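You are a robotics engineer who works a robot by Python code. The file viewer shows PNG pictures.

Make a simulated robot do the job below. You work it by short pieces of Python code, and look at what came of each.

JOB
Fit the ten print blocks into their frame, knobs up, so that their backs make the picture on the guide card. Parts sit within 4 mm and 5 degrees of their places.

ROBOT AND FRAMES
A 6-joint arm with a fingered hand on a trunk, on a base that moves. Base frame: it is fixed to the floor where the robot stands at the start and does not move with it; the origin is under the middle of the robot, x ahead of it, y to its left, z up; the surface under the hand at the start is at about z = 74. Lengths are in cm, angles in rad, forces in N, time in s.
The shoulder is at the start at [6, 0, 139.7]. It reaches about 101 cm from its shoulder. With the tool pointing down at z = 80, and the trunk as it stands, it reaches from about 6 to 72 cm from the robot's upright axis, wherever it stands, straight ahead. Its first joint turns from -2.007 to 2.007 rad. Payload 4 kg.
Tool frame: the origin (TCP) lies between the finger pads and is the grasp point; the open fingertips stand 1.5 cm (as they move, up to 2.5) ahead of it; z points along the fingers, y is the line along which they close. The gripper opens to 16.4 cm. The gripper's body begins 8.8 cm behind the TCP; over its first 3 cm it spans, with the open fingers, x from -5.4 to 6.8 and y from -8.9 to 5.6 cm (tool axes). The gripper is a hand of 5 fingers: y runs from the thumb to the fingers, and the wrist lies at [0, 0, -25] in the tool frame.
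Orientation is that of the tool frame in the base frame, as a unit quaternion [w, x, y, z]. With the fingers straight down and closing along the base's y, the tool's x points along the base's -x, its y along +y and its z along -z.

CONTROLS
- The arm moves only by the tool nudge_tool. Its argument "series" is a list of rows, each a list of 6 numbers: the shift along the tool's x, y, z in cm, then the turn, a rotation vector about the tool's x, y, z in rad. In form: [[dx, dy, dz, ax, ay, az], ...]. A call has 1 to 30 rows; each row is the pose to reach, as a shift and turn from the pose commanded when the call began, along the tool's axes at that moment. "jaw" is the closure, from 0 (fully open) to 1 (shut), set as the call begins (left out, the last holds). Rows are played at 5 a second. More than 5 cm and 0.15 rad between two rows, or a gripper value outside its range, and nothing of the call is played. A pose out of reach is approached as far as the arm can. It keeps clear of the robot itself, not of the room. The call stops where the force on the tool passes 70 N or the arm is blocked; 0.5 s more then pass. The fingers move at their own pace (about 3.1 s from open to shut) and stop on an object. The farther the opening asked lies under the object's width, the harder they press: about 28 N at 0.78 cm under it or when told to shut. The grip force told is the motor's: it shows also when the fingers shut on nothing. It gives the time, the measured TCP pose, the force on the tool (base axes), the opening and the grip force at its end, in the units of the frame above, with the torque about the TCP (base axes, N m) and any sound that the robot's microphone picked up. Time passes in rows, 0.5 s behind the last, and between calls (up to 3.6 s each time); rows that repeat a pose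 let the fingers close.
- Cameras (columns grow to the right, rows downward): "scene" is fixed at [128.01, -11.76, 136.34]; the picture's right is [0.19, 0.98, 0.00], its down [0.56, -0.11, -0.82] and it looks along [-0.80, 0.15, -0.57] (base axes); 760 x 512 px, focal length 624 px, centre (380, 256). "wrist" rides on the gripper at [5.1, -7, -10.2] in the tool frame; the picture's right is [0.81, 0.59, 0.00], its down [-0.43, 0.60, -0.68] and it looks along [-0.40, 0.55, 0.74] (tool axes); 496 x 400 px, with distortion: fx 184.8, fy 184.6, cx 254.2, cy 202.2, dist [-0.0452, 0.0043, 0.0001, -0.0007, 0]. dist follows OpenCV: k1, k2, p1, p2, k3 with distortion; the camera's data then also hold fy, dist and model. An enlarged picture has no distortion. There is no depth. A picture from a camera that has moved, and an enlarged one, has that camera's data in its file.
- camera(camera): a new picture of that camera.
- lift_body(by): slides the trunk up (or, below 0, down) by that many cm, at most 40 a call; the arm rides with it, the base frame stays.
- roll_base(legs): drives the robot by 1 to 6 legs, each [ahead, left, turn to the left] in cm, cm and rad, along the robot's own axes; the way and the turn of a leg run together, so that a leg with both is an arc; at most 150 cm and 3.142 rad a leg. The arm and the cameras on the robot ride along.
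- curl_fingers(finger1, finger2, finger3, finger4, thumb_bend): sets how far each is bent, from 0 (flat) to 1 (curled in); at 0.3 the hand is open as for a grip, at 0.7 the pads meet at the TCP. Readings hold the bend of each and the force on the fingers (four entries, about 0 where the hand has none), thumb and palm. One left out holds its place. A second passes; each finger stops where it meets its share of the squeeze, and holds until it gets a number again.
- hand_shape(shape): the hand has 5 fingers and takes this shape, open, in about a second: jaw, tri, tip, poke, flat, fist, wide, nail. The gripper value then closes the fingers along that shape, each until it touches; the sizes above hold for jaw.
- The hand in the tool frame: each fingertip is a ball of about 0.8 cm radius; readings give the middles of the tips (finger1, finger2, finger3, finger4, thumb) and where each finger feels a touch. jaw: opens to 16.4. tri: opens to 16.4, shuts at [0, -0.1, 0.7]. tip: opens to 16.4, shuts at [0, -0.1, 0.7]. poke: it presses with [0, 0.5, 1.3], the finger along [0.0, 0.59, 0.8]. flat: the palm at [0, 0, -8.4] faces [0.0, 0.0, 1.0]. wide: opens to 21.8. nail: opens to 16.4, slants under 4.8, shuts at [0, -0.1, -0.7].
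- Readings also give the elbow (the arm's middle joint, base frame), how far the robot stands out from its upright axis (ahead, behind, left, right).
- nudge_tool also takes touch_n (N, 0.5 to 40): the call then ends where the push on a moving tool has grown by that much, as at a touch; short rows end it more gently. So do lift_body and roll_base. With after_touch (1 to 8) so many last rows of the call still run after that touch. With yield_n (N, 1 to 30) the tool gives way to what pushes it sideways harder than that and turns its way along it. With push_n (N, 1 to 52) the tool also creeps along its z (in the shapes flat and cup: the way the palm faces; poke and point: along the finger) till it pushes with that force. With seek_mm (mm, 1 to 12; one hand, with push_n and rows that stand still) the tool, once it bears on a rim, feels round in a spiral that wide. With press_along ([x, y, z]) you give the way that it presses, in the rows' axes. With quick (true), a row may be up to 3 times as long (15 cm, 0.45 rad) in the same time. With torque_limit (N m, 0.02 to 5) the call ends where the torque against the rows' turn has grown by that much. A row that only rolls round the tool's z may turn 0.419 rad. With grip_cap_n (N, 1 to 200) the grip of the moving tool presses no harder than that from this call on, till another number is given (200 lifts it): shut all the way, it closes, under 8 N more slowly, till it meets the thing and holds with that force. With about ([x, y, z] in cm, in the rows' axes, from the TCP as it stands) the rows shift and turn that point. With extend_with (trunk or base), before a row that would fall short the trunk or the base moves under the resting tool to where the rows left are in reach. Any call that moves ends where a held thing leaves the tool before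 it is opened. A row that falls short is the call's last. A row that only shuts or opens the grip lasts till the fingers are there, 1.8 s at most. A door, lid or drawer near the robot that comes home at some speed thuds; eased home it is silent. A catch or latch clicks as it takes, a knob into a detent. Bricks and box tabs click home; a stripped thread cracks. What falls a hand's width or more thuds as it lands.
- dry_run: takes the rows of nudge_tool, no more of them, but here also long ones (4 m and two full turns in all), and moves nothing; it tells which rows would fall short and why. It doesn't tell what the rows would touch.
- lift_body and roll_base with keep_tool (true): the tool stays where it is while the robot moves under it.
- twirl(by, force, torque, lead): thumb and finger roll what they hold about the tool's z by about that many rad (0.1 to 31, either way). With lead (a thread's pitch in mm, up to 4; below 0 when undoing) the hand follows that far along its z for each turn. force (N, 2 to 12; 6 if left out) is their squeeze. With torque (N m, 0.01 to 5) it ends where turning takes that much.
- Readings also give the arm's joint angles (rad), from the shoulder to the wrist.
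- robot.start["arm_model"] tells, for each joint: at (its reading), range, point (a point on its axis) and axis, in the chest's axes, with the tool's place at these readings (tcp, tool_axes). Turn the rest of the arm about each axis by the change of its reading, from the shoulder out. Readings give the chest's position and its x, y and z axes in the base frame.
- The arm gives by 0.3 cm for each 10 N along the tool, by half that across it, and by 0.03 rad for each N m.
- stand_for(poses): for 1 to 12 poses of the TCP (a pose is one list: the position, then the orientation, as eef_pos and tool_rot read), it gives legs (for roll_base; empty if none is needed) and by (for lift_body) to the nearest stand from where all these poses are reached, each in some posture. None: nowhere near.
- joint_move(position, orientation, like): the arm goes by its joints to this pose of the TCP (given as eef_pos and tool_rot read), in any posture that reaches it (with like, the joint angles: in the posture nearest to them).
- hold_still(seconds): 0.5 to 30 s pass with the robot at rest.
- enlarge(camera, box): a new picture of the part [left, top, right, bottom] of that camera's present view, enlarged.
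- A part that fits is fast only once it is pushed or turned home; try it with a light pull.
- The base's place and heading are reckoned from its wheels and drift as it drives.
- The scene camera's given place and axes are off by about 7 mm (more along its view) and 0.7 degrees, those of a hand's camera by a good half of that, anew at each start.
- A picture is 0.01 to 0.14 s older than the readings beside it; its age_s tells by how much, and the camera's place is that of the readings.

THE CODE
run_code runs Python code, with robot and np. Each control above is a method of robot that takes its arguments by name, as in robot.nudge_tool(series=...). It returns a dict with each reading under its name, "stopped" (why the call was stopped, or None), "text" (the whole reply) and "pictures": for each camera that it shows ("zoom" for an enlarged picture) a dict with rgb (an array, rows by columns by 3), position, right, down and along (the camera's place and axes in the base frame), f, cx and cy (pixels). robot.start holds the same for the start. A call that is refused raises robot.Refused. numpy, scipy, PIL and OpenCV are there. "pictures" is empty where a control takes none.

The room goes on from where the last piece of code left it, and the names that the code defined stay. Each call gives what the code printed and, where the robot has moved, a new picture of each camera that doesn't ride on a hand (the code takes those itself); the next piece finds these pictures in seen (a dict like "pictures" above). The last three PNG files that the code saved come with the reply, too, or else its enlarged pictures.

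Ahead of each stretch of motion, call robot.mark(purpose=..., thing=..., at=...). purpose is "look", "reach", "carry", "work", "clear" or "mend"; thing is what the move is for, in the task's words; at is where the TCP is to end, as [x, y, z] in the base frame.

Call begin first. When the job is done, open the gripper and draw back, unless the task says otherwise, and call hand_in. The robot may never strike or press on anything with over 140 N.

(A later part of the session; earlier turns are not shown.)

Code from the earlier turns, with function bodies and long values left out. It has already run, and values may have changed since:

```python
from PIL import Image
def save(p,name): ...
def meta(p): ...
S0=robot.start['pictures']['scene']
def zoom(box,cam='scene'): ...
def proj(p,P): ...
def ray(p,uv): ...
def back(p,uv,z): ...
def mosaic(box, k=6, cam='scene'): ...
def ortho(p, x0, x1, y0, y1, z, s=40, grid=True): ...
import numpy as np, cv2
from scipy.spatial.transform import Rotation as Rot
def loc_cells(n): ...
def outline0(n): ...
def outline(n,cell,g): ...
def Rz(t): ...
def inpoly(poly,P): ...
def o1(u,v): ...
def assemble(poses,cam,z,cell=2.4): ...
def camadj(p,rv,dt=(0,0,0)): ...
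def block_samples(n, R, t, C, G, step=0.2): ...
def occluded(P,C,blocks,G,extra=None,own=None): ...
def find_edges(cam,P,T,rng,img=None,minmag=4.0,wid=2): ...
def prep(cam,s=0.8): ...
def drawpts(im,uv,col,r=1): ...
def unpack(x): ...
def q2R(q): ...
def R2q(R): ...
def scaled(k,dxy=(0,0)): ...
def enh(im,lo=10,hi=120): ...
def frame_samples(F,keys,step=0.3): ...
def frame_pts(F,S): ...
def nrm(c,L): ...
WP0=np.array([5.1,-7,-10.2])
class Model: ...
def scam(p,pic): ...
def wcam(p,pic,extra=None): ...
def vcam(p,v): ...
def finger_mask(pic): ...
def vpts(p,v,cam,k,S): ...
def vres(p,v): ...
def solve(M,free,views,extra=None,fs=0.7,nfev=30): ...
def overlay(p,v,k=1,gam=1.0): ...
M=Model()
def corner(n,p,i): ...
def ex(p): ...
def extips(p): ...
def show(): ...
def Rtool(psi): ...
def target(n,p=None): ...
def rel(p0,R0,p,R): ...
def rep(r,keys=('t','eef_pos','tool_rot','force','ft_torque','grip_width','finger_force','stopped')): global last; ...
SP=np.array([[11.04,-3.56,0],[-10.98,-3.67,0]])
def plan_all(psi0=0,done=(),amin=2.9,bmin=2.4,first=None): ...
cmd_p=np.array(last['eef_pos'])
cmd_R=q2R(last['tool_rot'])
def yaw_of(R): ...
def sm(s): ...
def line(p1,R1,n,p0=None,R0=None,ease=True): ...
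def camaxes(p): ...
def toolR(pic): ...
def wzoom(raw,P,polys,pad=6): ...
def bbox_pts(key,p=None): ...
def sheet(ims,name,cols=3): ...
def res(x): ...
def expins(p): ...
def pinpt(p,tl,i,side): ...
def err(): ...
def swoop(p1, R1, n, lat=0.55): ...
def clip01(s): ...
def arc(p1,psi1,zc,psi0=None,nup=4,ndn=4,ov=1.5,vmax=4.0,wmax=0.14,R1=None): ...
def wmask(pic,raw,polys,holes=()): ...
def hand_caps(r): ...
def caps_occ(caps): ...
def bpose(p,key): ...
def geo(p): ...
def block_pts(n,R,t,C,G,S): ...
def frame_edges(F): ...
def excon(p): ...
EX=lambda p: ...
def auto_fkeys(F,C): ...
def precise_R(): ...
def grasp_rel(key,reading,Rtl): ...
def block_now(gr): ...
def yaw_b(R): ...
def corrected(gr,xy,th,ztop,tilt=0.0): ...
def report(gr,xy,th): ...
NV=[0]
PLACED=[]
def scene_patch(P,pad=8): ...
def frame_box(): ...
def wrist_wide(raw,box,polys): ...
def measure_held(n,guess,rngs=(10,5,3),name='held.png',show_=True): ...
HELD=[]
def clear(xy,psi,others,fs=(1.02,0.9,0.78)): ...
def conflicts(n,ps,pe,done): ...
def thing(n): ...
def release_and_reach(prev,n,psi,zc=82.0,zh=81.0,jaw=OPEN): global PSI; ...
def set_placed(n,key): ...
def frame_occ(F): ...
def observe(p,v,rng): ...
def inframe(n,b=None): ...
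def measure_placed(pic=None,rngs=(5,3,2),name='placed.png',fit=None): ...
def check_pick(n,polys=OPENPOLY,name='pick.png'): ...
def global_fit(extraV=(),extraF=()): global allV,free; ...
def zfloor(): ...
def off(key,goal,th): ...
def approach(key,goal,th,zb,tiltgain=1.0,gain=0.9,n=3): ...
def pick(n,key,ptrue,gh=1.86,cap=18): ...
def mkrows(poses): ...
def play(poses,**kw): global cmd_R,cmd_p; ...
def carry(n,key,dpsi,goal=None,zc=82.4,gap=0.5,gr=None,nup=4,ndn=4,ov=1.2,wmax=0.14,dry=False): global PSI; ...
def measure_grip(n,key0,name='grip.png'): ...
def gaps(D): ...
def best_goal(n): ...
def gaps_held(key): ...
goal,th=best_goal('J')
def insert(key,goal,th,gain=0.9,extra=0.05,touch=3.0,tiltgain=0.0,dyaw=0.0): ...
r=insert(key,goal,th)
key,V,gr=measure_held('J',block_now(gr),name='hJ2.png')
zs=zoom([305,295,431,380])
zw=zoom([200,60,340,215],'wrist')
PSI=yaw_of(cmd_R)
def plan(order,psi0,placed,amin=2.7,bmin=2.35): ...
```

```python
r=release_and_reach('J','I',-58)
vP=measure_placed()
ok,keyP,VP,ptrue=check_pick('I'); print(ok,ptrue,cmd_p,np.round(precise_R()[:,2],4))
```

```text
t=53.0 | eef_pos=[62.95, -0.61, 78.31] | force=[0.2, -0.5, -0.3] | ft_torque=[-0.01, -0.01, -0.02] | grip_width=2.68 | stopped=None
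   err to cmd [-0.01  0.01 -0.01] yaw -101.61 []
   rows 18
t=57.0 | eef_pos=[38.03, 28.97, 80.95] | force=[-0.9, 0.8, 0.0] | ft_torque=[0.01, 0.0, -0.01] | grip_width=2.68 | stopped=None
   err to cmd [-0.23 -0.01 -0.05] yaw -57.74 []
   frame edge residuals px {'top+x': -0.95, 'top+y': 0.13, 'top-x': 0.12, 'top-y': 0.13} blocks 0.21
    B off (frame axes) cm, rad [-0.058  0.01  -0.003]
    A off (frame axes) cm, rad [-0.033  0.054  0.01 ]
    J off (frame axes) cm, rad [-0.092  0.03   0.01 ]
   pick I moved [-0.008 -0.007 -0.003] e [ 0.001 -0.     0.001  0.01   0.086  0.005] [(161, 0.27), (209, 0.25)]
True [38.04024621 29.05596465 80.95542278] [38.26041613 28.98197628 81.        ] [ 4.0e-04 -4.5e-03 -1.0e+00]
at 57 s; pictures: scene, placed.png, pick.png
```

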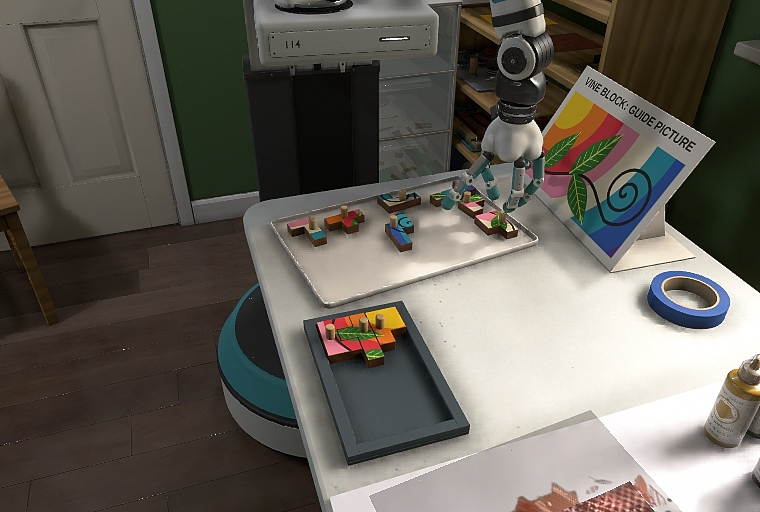

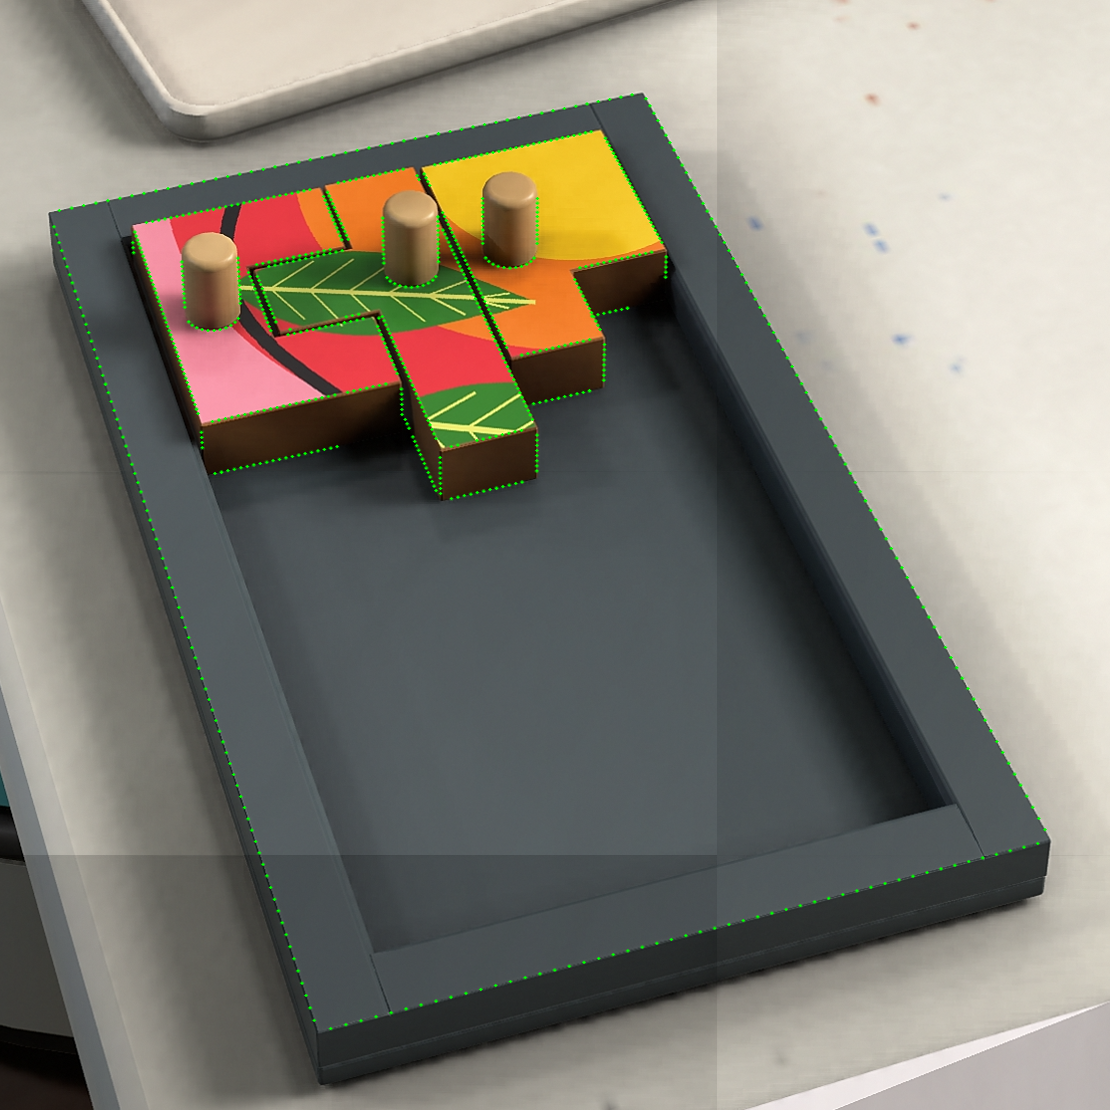

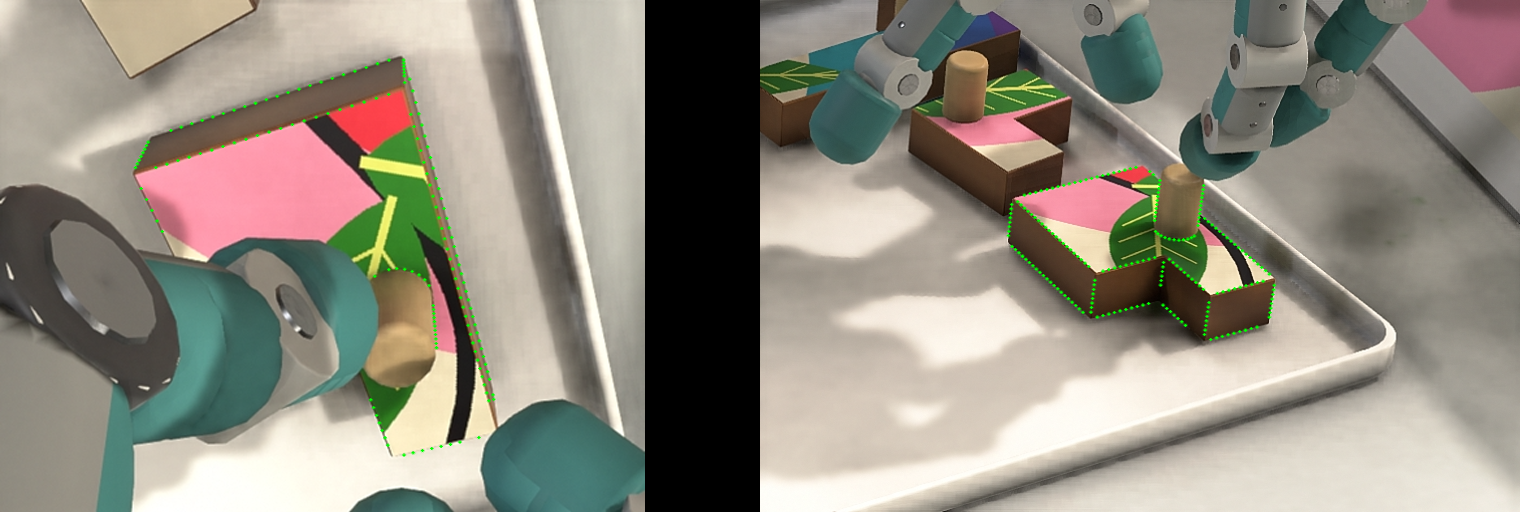

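```python
GC=np.array([-0.05,0.0,0.0])
def pick(n,key,ptrue,gh=1.84,cap=16,gain=0.7):
    b=M.p['b_'+key]; g=np.r_[b[:2],M.p['zt'][0]+gh]-cmd_R@GC
    robot.mark(purpose='reach',thing=thing(n),at=[float(a) for a in g])
    r=play(swoop(g-gain*(ptrue-cmd_p),cmd_R,6,0.5),touch_n=5)
    assert not r['stopped']
    r=play([(cmd_p,cmd_R)]*2,jaw=1.0,grip_cap_n=cap)
    print('   ',r['bend'],r['finger forces'],'aim',np.round(g,2))
    assert 0.55<r['grip_width']<1.5 and min(r['finger forces'][1],r['finger forces'][2],r['finger forces'][4])>2
    gr=measure_grip(n,key); print('   in hand',np.round(gr[1],2)); return gr
def cur(name): Image.open(name).save('view%d.png'%NV[0])
gr=pick('I',keyP,ptrue)
goal,th=best_goal('I')
r=carry('I',keyP,-7,goal=goal,gr=gr,gap=0.55)
key,V,gr=measure_held('I',block_now(gr),rngs=(14,10,5,3),name='hI.png'); HELD.append((key,V)); print(gr[1]); off(key,goal,th); gaps_held(key)
```

```text
t=58.9 | eef_pos=[38.11, 28.88, 77.89] | force=[-0.6, 0.7, -0.2] | ft_torque=[-0.04, -0.01, 0.03] | grip_width=2.68 | stopped=None
   err to cmd [-0.27 -0.09 -0.01] yaw -58.0 []
t=60.8 | eef_pos=[38.1, 28.87, 77.89] | force=[0.7, 0.2, 0.2] | ft_torque=[0.01, 0.01, 0.0] | grip_width=1.04 | stopped=None
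   err to cmd [-0.28 -0.1  -0.01] yaw -58.0 []
    [0.19, 0.69, 0.68, 0.19, 0.67] [0.0, 8.6, 9.0, 0.1, 13.5, 0.0] aim [38.23 29.02 77.86]
   grip [-0.137 -0.141 -0.022  0.094  0.013  0.005] e [ 0.011  0.027 -0.008] [(124, 0.19), (204, 0.15)]
   in hand [-0.09  0.04  1.65]
   goal offset [-0.026  0.004 -0.002] least gap 0.102 least of rest 0.045
   rows 20 psi -63.4
    every row is in reach
t=65.1 | eef_pos=[70.15, -2.13, 80.12] | force=[-0.2, 0.4, -0.7] | ft_torque=[-0.01, 0.01, -0.03] | grip_width=1.04 | stopped=None
   err to cmd [ 0.03  0.13 -0.07] yaw -63.09 []
    [0.26, 0.69, 0.68, 0.27, 0.67] [0.0, 8.6, 8.9, 0.1, 13.4, 0.0] [8.99, -2.93, 0.52] [-8.97, -2.89, 0.52]
   held Ih14 [ 7.0139e+01 -2.2350e+00  1.1100e-01  7.8428e+01  1.6000e-02  4.0000e-03] sd [0.017 0.008 0.003 0.02  0.007 0.006] e [ 0.     0.    -0.    -0.046 -0.013 -0.057] [(121, 0.34), (326, 0.44), (196, 0.24)]
[-0.08668079 -0.05556578  1.69171987]
   off (frame axes) [-0.053  0.114] yaw 0.0008 bottom over floor [1.98 2.06] tilt [ 0.004 -0.016]
   gaps under the block {'J': 0.04, 'wall': 0.223, 'B': 0.067}
at 65 s; pictures: scene, grip.png
```

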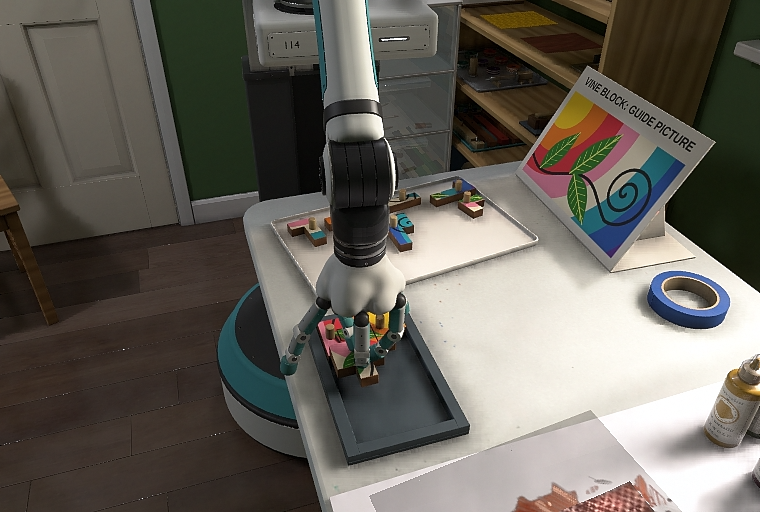

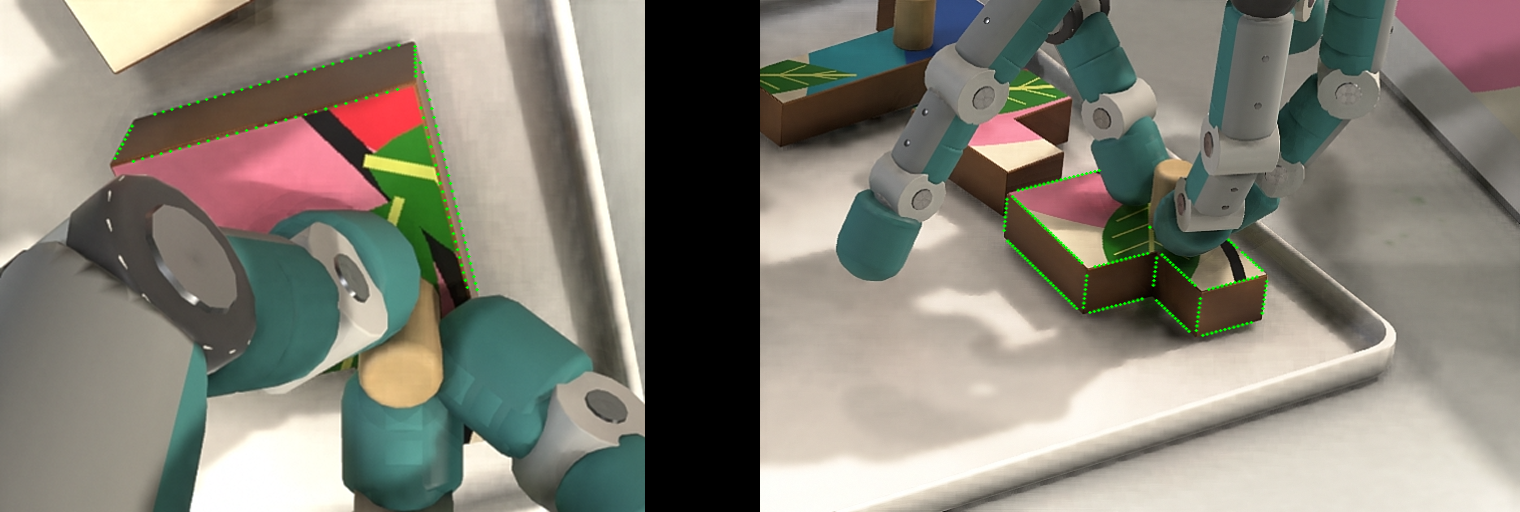

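View /workdir/runs/start0/hI.png

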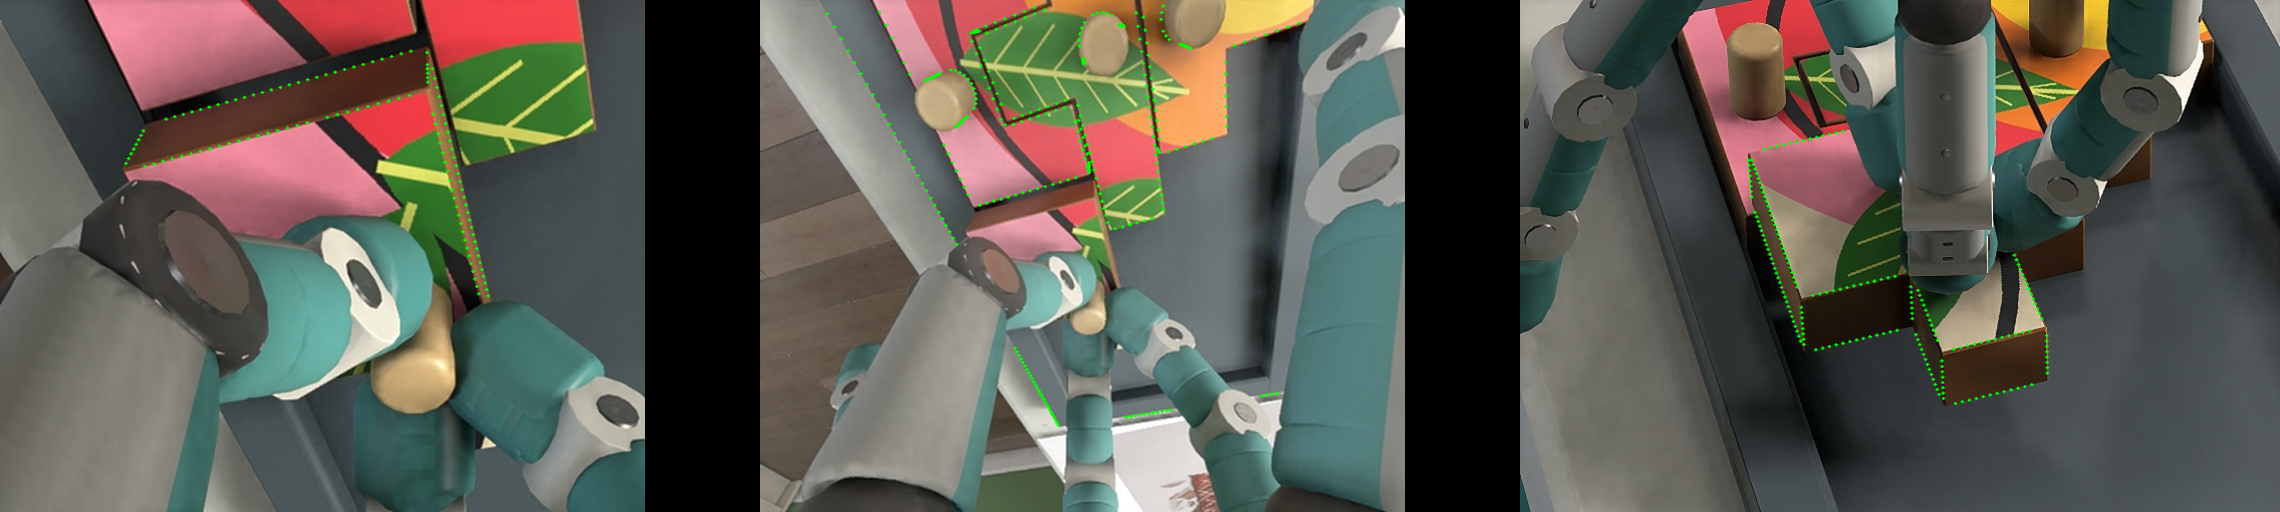

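```python
def seat_view(n,name):
    P=bbox_pts(n+'f') if n in PLACED else np.array([np.r_[target(n),76.4]])
    uv=proj(scam(M.p,S0),P).mean(0); zs=zoom([int(uv[0])-63,int(uv[1])-48,int(uv[0])+63,int(uv[1])+37]); zw=zoom([190,70,350,225],'wrist')
    sheet([zs['rgb'],cv2.resize(zw['rgb'],None,fx=1.3,fy=1.3,interpolation=cv2.INTER_CUBIC)],name)
r=insert(key,goal,th,gain=0.85,tiltgain=0.8); print(r['finger forces'],r['bend'])
key,V,gr=measure_held('I',block_now(gr),rngs=(6,4,3),show_=False); HELD.append((key,V)); print(gr[1]); off(key,goal,th); gaps_held(key)
seat_view('I','seat.png')
```

```text
correction [ 0.046 -0.055  0.   ] -0.0008 down 2.09
t=66.9 | eef_pos=[70.28, -2.42, 78.2] | force=[-0.2, 0.3, -0.8] | ft_torque=[0.01, -0.01, 0.0] | grip_width=1.04 | stopped=None
   err to cmd [ 0.12 -0.11  0.09] yaw -63.19 []
[0.1, 8.1, 9.8, 0.0, 14.2, 0.0] [0.27, 0.69, 0.68, 0.27, 0.67]
   held Ih15 [ 7.0266e+01 -2.5930e+00  9.8000e-02  7.6545e+01  1.5000e-02  6.0000e-03] sd [0.055 0.017 0.008 0.06  0.012 0.008] e [ 0.001 -0.     0.     0.029  0.07  -0.008] [(35, 1.28), (297, 0.44), (94, 0.86)]
[-0.12809429 -0.09443865  1.65640106]
   off (frame axes) [ 0.031 -0.256] yaw -0.0127 bottom over floor [0.09 0.19] tilt [ 0.006 -0.015]
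   gaps under the block {'J': 0.361, 'wall': -0.162, 'B': 0.113}
at 67 s; pictures: scene, seat.png
```

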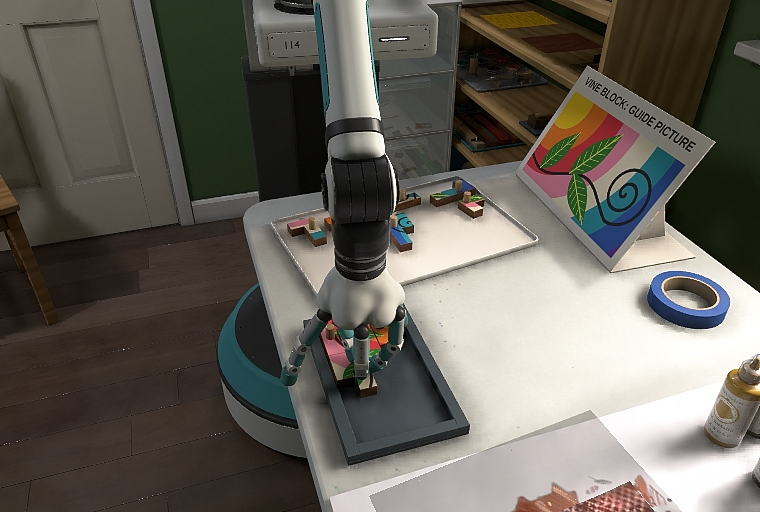

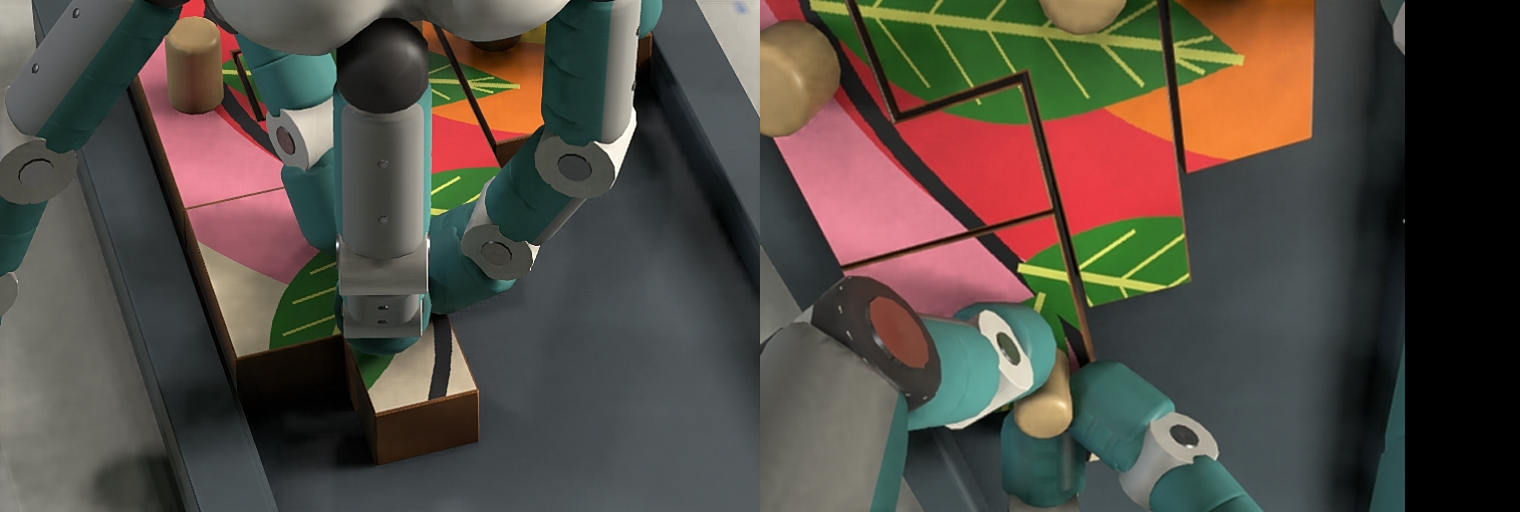

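View /workdir/runs/start0/seat.png

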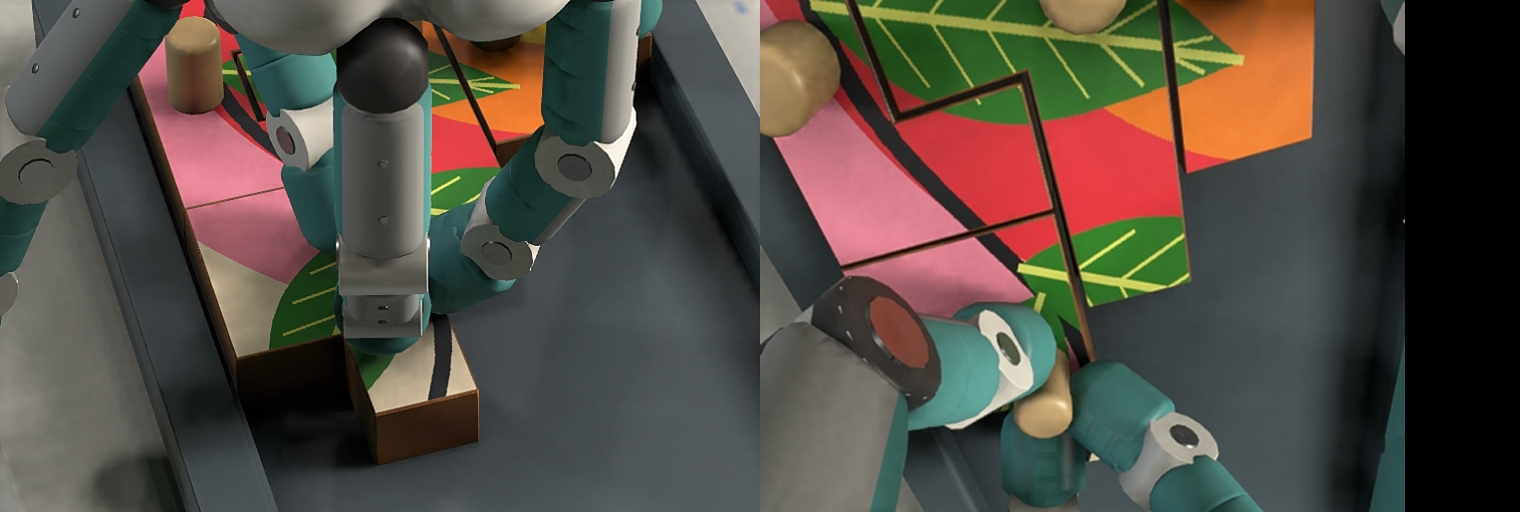

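```python
HELD.pop()
def measure_seated(n,goal,th,name='seat.png'):
    best=None
    for dz in (0.05,):
        for dxy in ((0,0),(0.07,0),(-0.07,0),(0,0.07),(0,-0.07)):
            import io,contextlib
            with contextlib.redirect_stdout(io.StringIO()):
                if best is None: key,V,gr=measure_held(n,(Rz(th),np.r_[goal,zfloor()+1.6+dz]),rngs=(5,3,2),show_=False)
                else:
                    M.p['b_'+key]=np.r_[goal+dxy,th,zfloor()+1.6+dz,0,0]
                    for rng in (5,3,2):
                        for v in (V[0],V[2]): observe(M.p,v,rng)
                        solve(M,['b_'+key,'e_'+V[0]['id']],V,fs=max(rng/4,0.6))
            sc=sum(np.exp(-(vres(M.p,v)/0.5)**2).sum() for v in (V[0],V[2]))
            if best is None or sc>best[0]: best=(sc,M.p['b_'+key].copy(),M.p['e_'+V[0]['id']].copy())
    M.p['b_'+key]=best[1]; M.p['e_'+V[0]['id']]=best[2]
    for v in V: observe(M.p,v,2)
    print('   seated',[(len(x:=vres(M.p,v)),round(float(np.median(abs(x))),2) if len(x) else 0) for v in V]); off(key,goal,th); gaps_held(key)
    sheet([overlay(M.p,V[0],1.3),overlay(M.p,V[2])],name); return key
key=measure_seated('I',goal,th,'seatI.png')
```

```text
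seated [(79, 0.15), (297, 0.35), (135, 0.2)]
   off (frame axes) [-0.064 -0.013] yaw -0.004 bottom over floor [0.03 0.07] tilt [ 0.005 -0.003]
   gaps under the block {'J': 0.154, 'wall': 0.086, 'B': 0.048}
at 67 s; pictures: seatI.png
```

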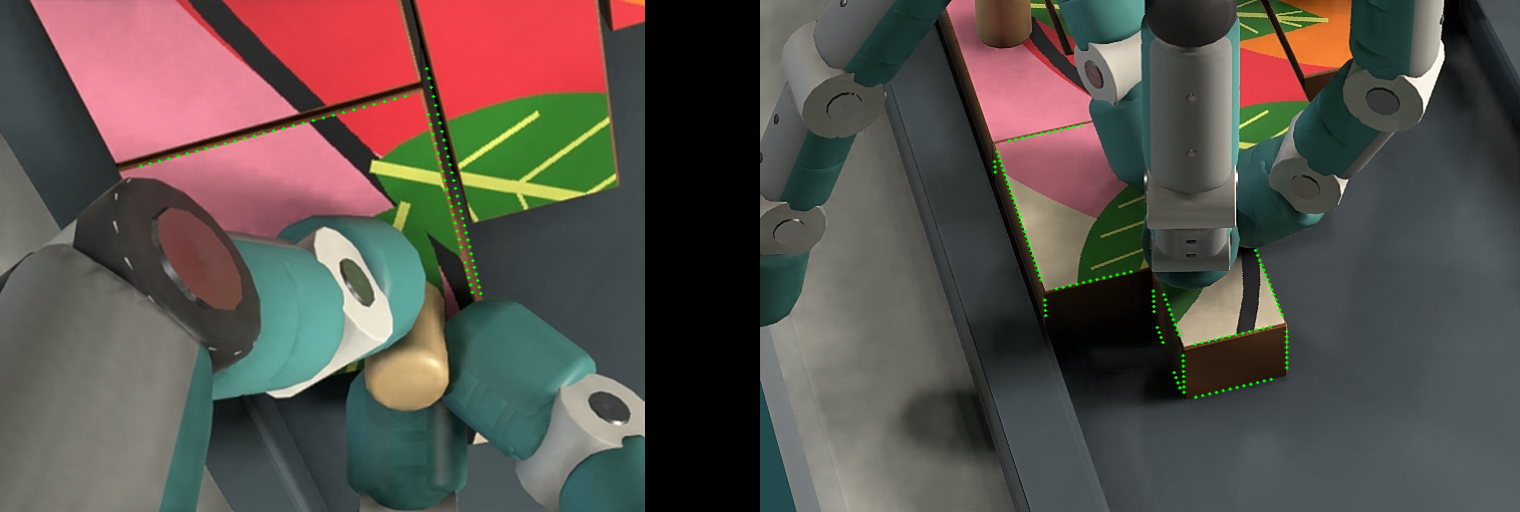

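```python
set_placed('I',key); PSI=yaw_of(cmd_R)
r=release_and_reach('I','H',-51)
vP=measure_placed()
ok,keyP,VP,ptrue=check_pick('H'); print(ok,ptrue,cmd_p,np.round(precise_R()[:,2],4))
```

```text
t=68.5 | eef_pos=[70.28, -2.42, 78.22] | force=[0.2, -0.1, 0.2] | ft_torque=[0.05, -0.02, 0.01] | grip_width=2.53 | stopped=None
   err to cmd [ 0.12 -0.11  0.11] yaw -63.09 []
   rows 21
t=73.0 | eef_pos=[30.33, 24.67, 81.0] | force=[-0.3, -0.1, 0.7] | ft_torque=[0.03, 0.01, 0.02] | grip_width=2.53 | stopped=None
   err to cmd [-0.11 -0.13  0.  ] yaw -50.57 []
   frame edge residuals px {'top+x': -0.92, 'top+y': 0.13, 'top-x': 0.12, 'top-y': 0.13} blocks 0.22
    B off (frame axes) cm, rad [-0.056  0.01  -0.004]
    A off (frame axes) cm, rad [-0.033  0.054  0.01 ]
    J off (frame axes) cm, rad [-0.093  0.032  0.012]
    I off (frame axes) cm, rad [-0.087 -0.041 -0.011]
   pick H moved [ 0.003 -0.004  0.004] e [-0.    -0.    -0.    -0.003 -0.005 -0.002] [(125, 0.18), (165, 0.16)]
True [30.32720076 24.66482484 80.9981271 ] [30.43542409 24.79919779 81.        ] [ 0.0037 -0.0088 -1.    ]
at 73 s; pictures: scene, placed.png, pick.png
```

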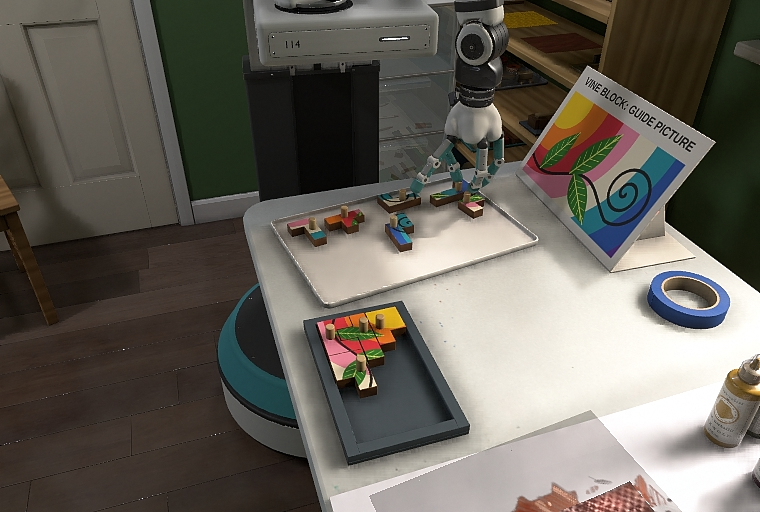

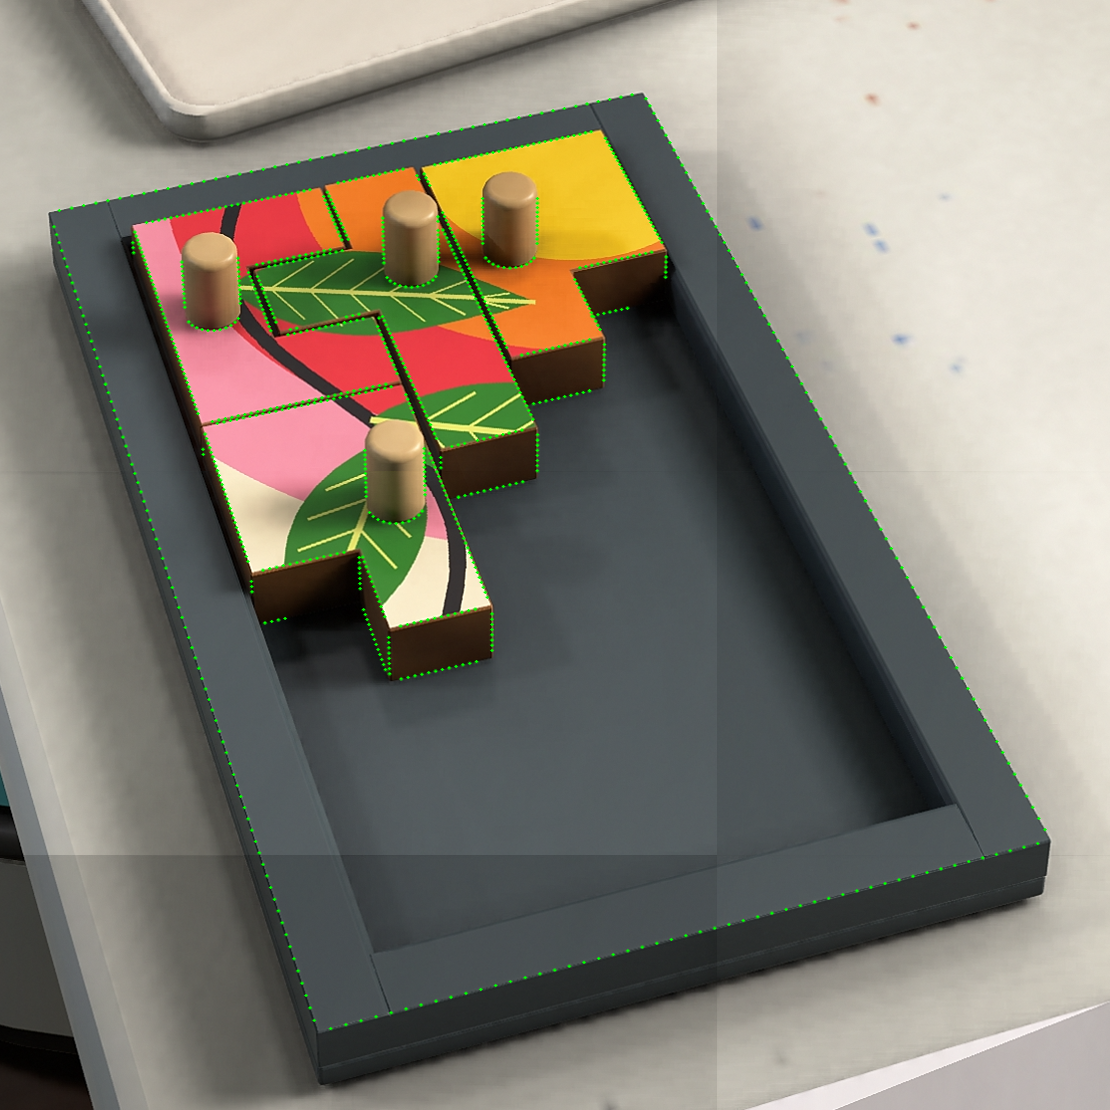

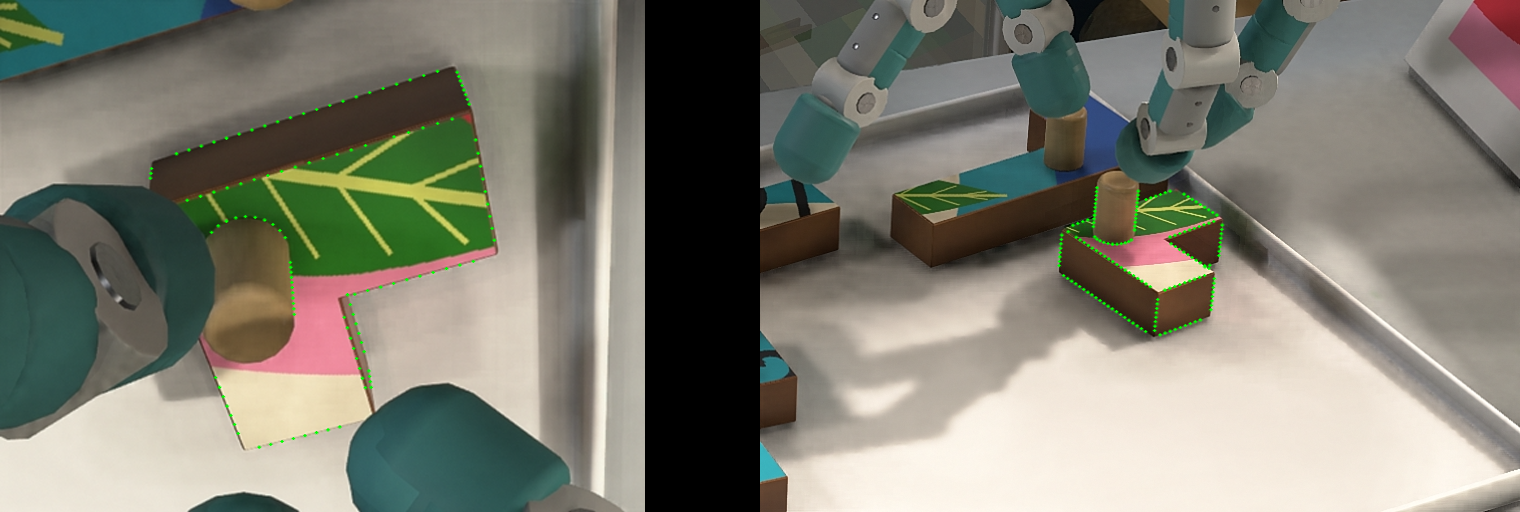

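```python
def pick(n,key,ptrue,gh=1.84,cap=16,gain=0.9):
    global cmd_R
    Rm=precise_R(); D=Rot.from_rotvec(np.cross(cmd_R[:,2],Rm[:,2])*0.8).as_matrix(); cmd_R=D@cmd_R
    b=M.p['b_'+key]; R1=Rtool(yaw_of(cmd_R)); g=np.r_[b[:2],M.p['zt'][0]+gh]-R1@GC
    robot.mark(purpose='reach',thing=thing(n),at=[float(a) for a in g])
    r=play(swoop(g-gain*(ptrue-cmd_p),R1,6,0.5),touch_n=5)
    assert not r['stopped']
    r=play([(cmd_p,cmd_R)]*2,jaw=1.0,grip_cap_n=cap)
    print('   ',r['bend'],r['finger forces'],'aim',np.round(g,2))
    assert 0.55<r['grip_width']<1.5 and min(r['finger forces'][1],r['finger forces'][2],r['finger forces'][4])>2
    gr=measure_grip(n,key); print('   in hand',np.round(gr[1],2)); return gr
gr=pick('H',keyP,ptrue)
goal,th=best_goal('H')
r=carry('H',keyP,-15,goal=goal,gr=gr,gap=0.6)
key,V,gr=measure_held('H',block_now(gr),rngs=(14,10,5,3),name='hH.png'); HELD.append((key,V)); print(gr[1]); off(key,goal,th); gaps_held(key)
```

```text
t=74.9 | eef_pos=[30.35, 24.79, 77.66] | force=[-0.6, -0.2, -0.1] | ft_torque=[0.02, -0.01, -0.01] | grip_width=2.53 | stopped=None
   err to cmd [-0.15 -0.16 -0.21] yaw -50.57 []
t=76.6 | eef_pos=[30.33, 24.82, 77.63] | force=[0.1, -0.1, -0.1] | ft_torque=[-0.03, 0.01, 0.03] | grip_width=0.7 | stopped=None
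   err to cmd [-0.17 -0.13 -0.24] yaw -50.57 []
    [0.16, 0.69, 0.68, 0.16, 0.68] [0.0, 6.2, 7.6, 0.0, 10.8, 0.1] aim [30.41 24.83 77.86]
   grip [-0.059 -0.012 -0.007  0.057  0.013  0.01 ] e [0.008 0.037 0.008] [(66, 0.23), (136, 0.17)]
   in hand [-0.13  0.04  1.62]
   goal offset [-0.047 -0.004 -0.007] least gap 0.096 least of rest 0.043
   rows 21 psi -66.1
    every row is in reach
t=81.1 | eef_pos=[69.93, 0.25, 79.87] | force=[0.1, 0.9, -0.5] | ft_torque=[0.01, 0.01, -0.01] | grip_width=0.75 | stopped=None
   err to cmd [ 0.11  0.09 -0.34] yaw -65.76 []
    [0.27, 0.69, 0.68, 0.27, 0.68] [0.0, 7.8, 11.2, 0.0, 15.4, 0.0] [8.88, -2.9, 0.47] [-9.05, -2.92, 0.55]
   held Hh19 [6.9799e+01 1.6700e-01 1.0100e-01 7.8247e+01 1.5000e-02 1.7000e-02] sd [0.017 0.012 0.005 0.026 0.009 0.008] e [-0.     0.001 -0.    -0.03  -0.009 -0.05 ] [(64, 0.11), (441, 0.29), (124, 0.2)]
[-0.02854746 -0.15906839  1.62262947]
   off (frame axes) [-0.119  0.147] yaw -0.0042 bottom over floor [1.78 1.93] tilt [ 0.017 -0.015]
   gaps under the block {'J': -0.005, 'I': 0.291}
at 81 s; pictures: scene, grip.png
```

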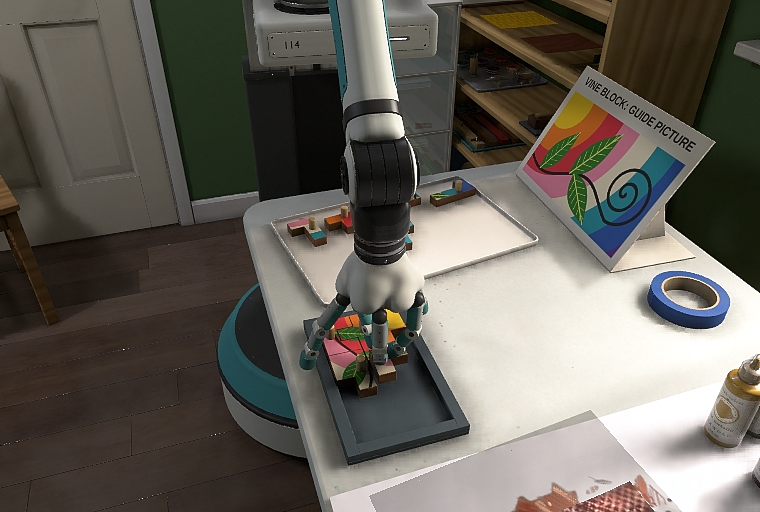

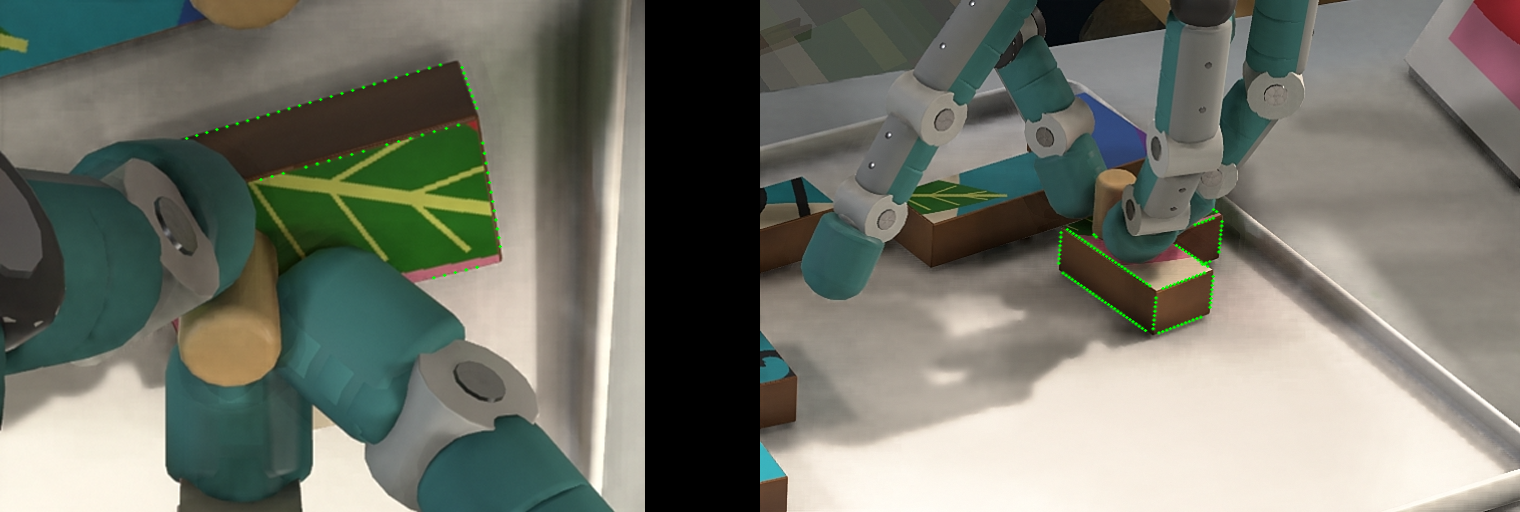

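View /workdir/runs/start0/hH.png

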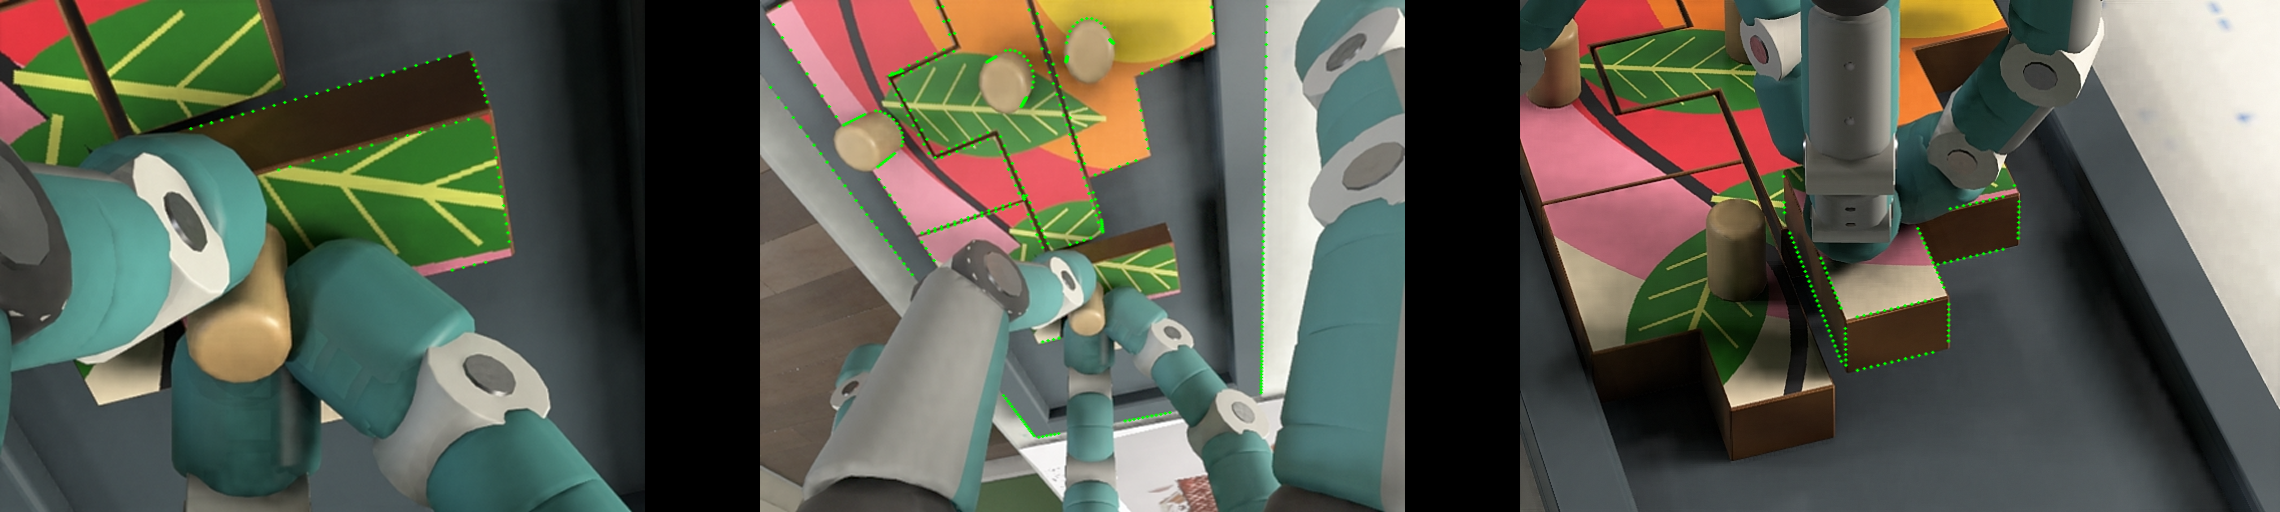

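```python
r=insert(key,goal+[0.02,0],th,gain=0.9,tiltgain=0.8); print(r['finger forces'],r['bend'])
key=measure_seated('H',goal,th,'seatH.png')
```

```text
correction [ 0.098 -0.086  0.001] 0.0042 down 1.9
t=83.3 | eef_pos=[69.87, 0.28, 77.98] | force=[-0.2, -1.0, 0.3] | ft_torque=[0.0, -0.02, 0.05] | grip_width=0.74 | stopped=stopped in row 7: the force on the tool changed by as much as was asked; the commanded pose now lies on the row's line, as far along as the tool got
   err to cmd [-0.05  0.21 -0.33] yaw -65.34 []
[0.0, 7.3, 11.7, 0.0, 16.0, 0.1] [0.27, 0.69, 0.68, 0.27, 0.68]
   seated [(53, 0.18), (395, 0.34), (91, 0.22)]
   off (frame axes) [0.037 0.015] yaw -0.0092 bottom over floor [0.01 0.03] tilt [-0.002  0.002]
   gaps under the block {'J': 0.152, 'I': 0.135}
at 83 s; pictures: scene, seatH.png
```

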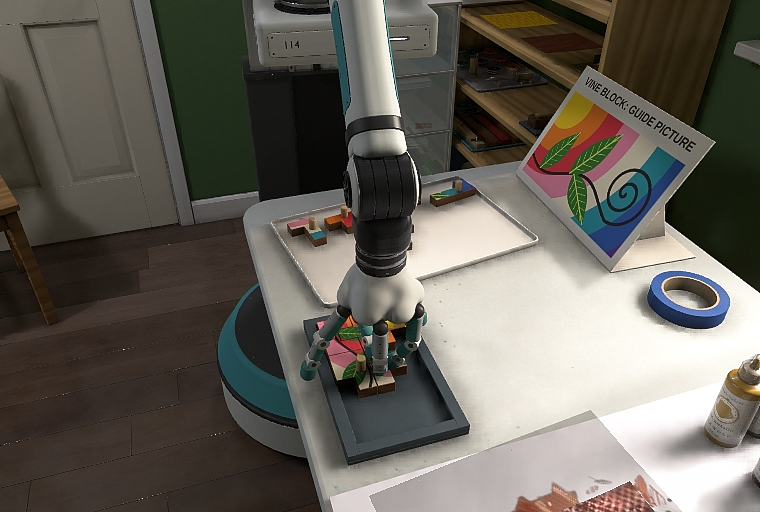

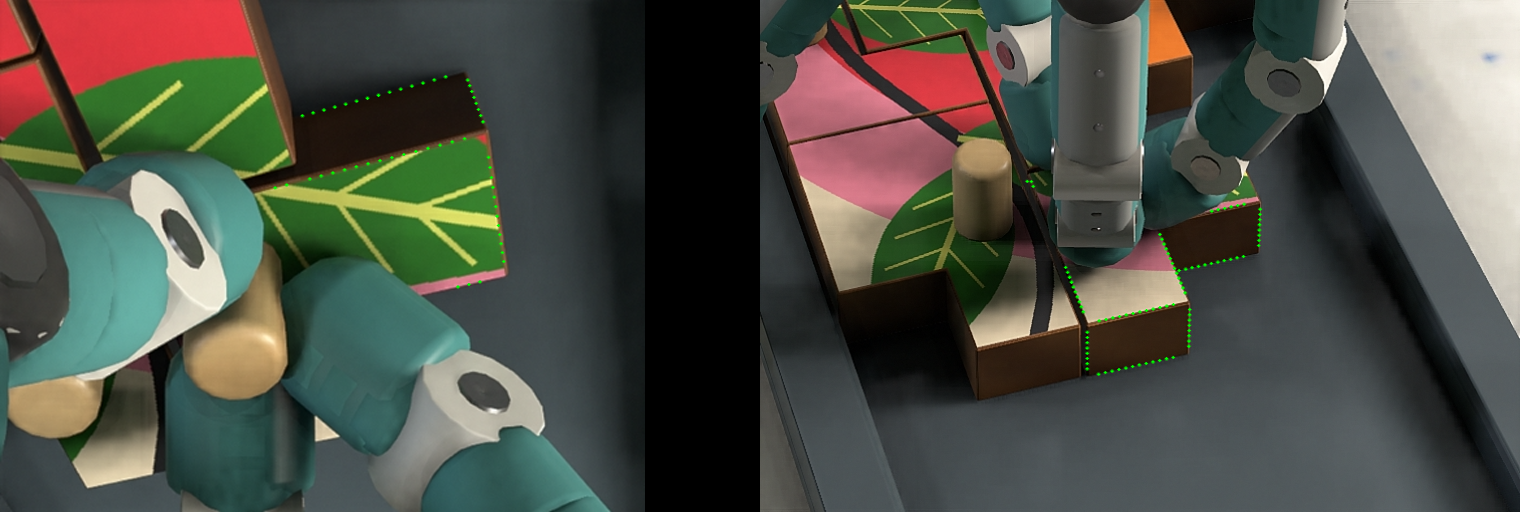

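```python
def resync():
    global cmd_p
    raw=robot.camera(camera='wrist')['pictures']['wrist']; p=(raw['position']-toolR(raw)@WP0+np.array(last['eef_pos']))/2
    cmd_p=cmd_p+0.7*(p-cmd_p)
set_placed('H',key); PSI=yaw_of(cmd_R); resync()
r=release_and_reach('H','C',-65)
vP=measure_placed()
ok,keyP,VP,ptrue=check_pick('C'); print(ok,ptrue,cmd_p,np.round(precise_R()[:,2],4))
```

```text
t=85.2 | eef_pos=[69.85, 0.27, 77.98] | force=[0.4, -1.1, 0.2] | ft_torque=[0.02, -0.04, -0.05] | grip_width=2.55 | stopped=None
   err to cmd [-0.05  0.09 -0.12] yaw -65.34 []
   rows 18
t=88.7 | eef_pos=[33.61, 0.86, 82.06] | force=[-0.4, -0.3, -0.4] | ft_torque=[-0.01, 0.01, -0.01] | grip_width=2.55 | stopped=None
   err to cmd [ 2.38 -0.38  1.06] yaw -65.09 ['out of reach, approached as far as the arm can: row 15 (row 15: joint 3 at its end (1 is at the shoulder); short by 1.7 cm and 0.0 rad)']
   frame edge residuals px {'top+x': -0.83, 'top+y': 0.15, 'top-x': 0.11, 'top-y': 0.14} blocks 0.23
    B off (frame axes) cm, rad [-0.057  0.01  -0.004]
    A off (frame axes) cm, rad [-0.032  0.053  0.01 ]
    J off (frame axes) cm, rad [-0.093  0.032  0.011]
    I off (frame axes) cm, rad [-0.088 -0.038 -0.01 ]
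    H off (frame axes) cm, rad [-0.081  0.001 -0.027]
   pick C moved [-0.005  0.005 -0.002] e [-0.001 -0.001 -0.     0.057 -0.045 -0.009] [(187, 0.23), (208, 0.23)]
True [33.66663295  0.81461582 82.05066627] [31.23369785  1.23511434 81.        ] [ 2.4e-03  8.0e-04 -1.0e+00]
at 89 s; pictures: scene, placed.png, pick.png
```

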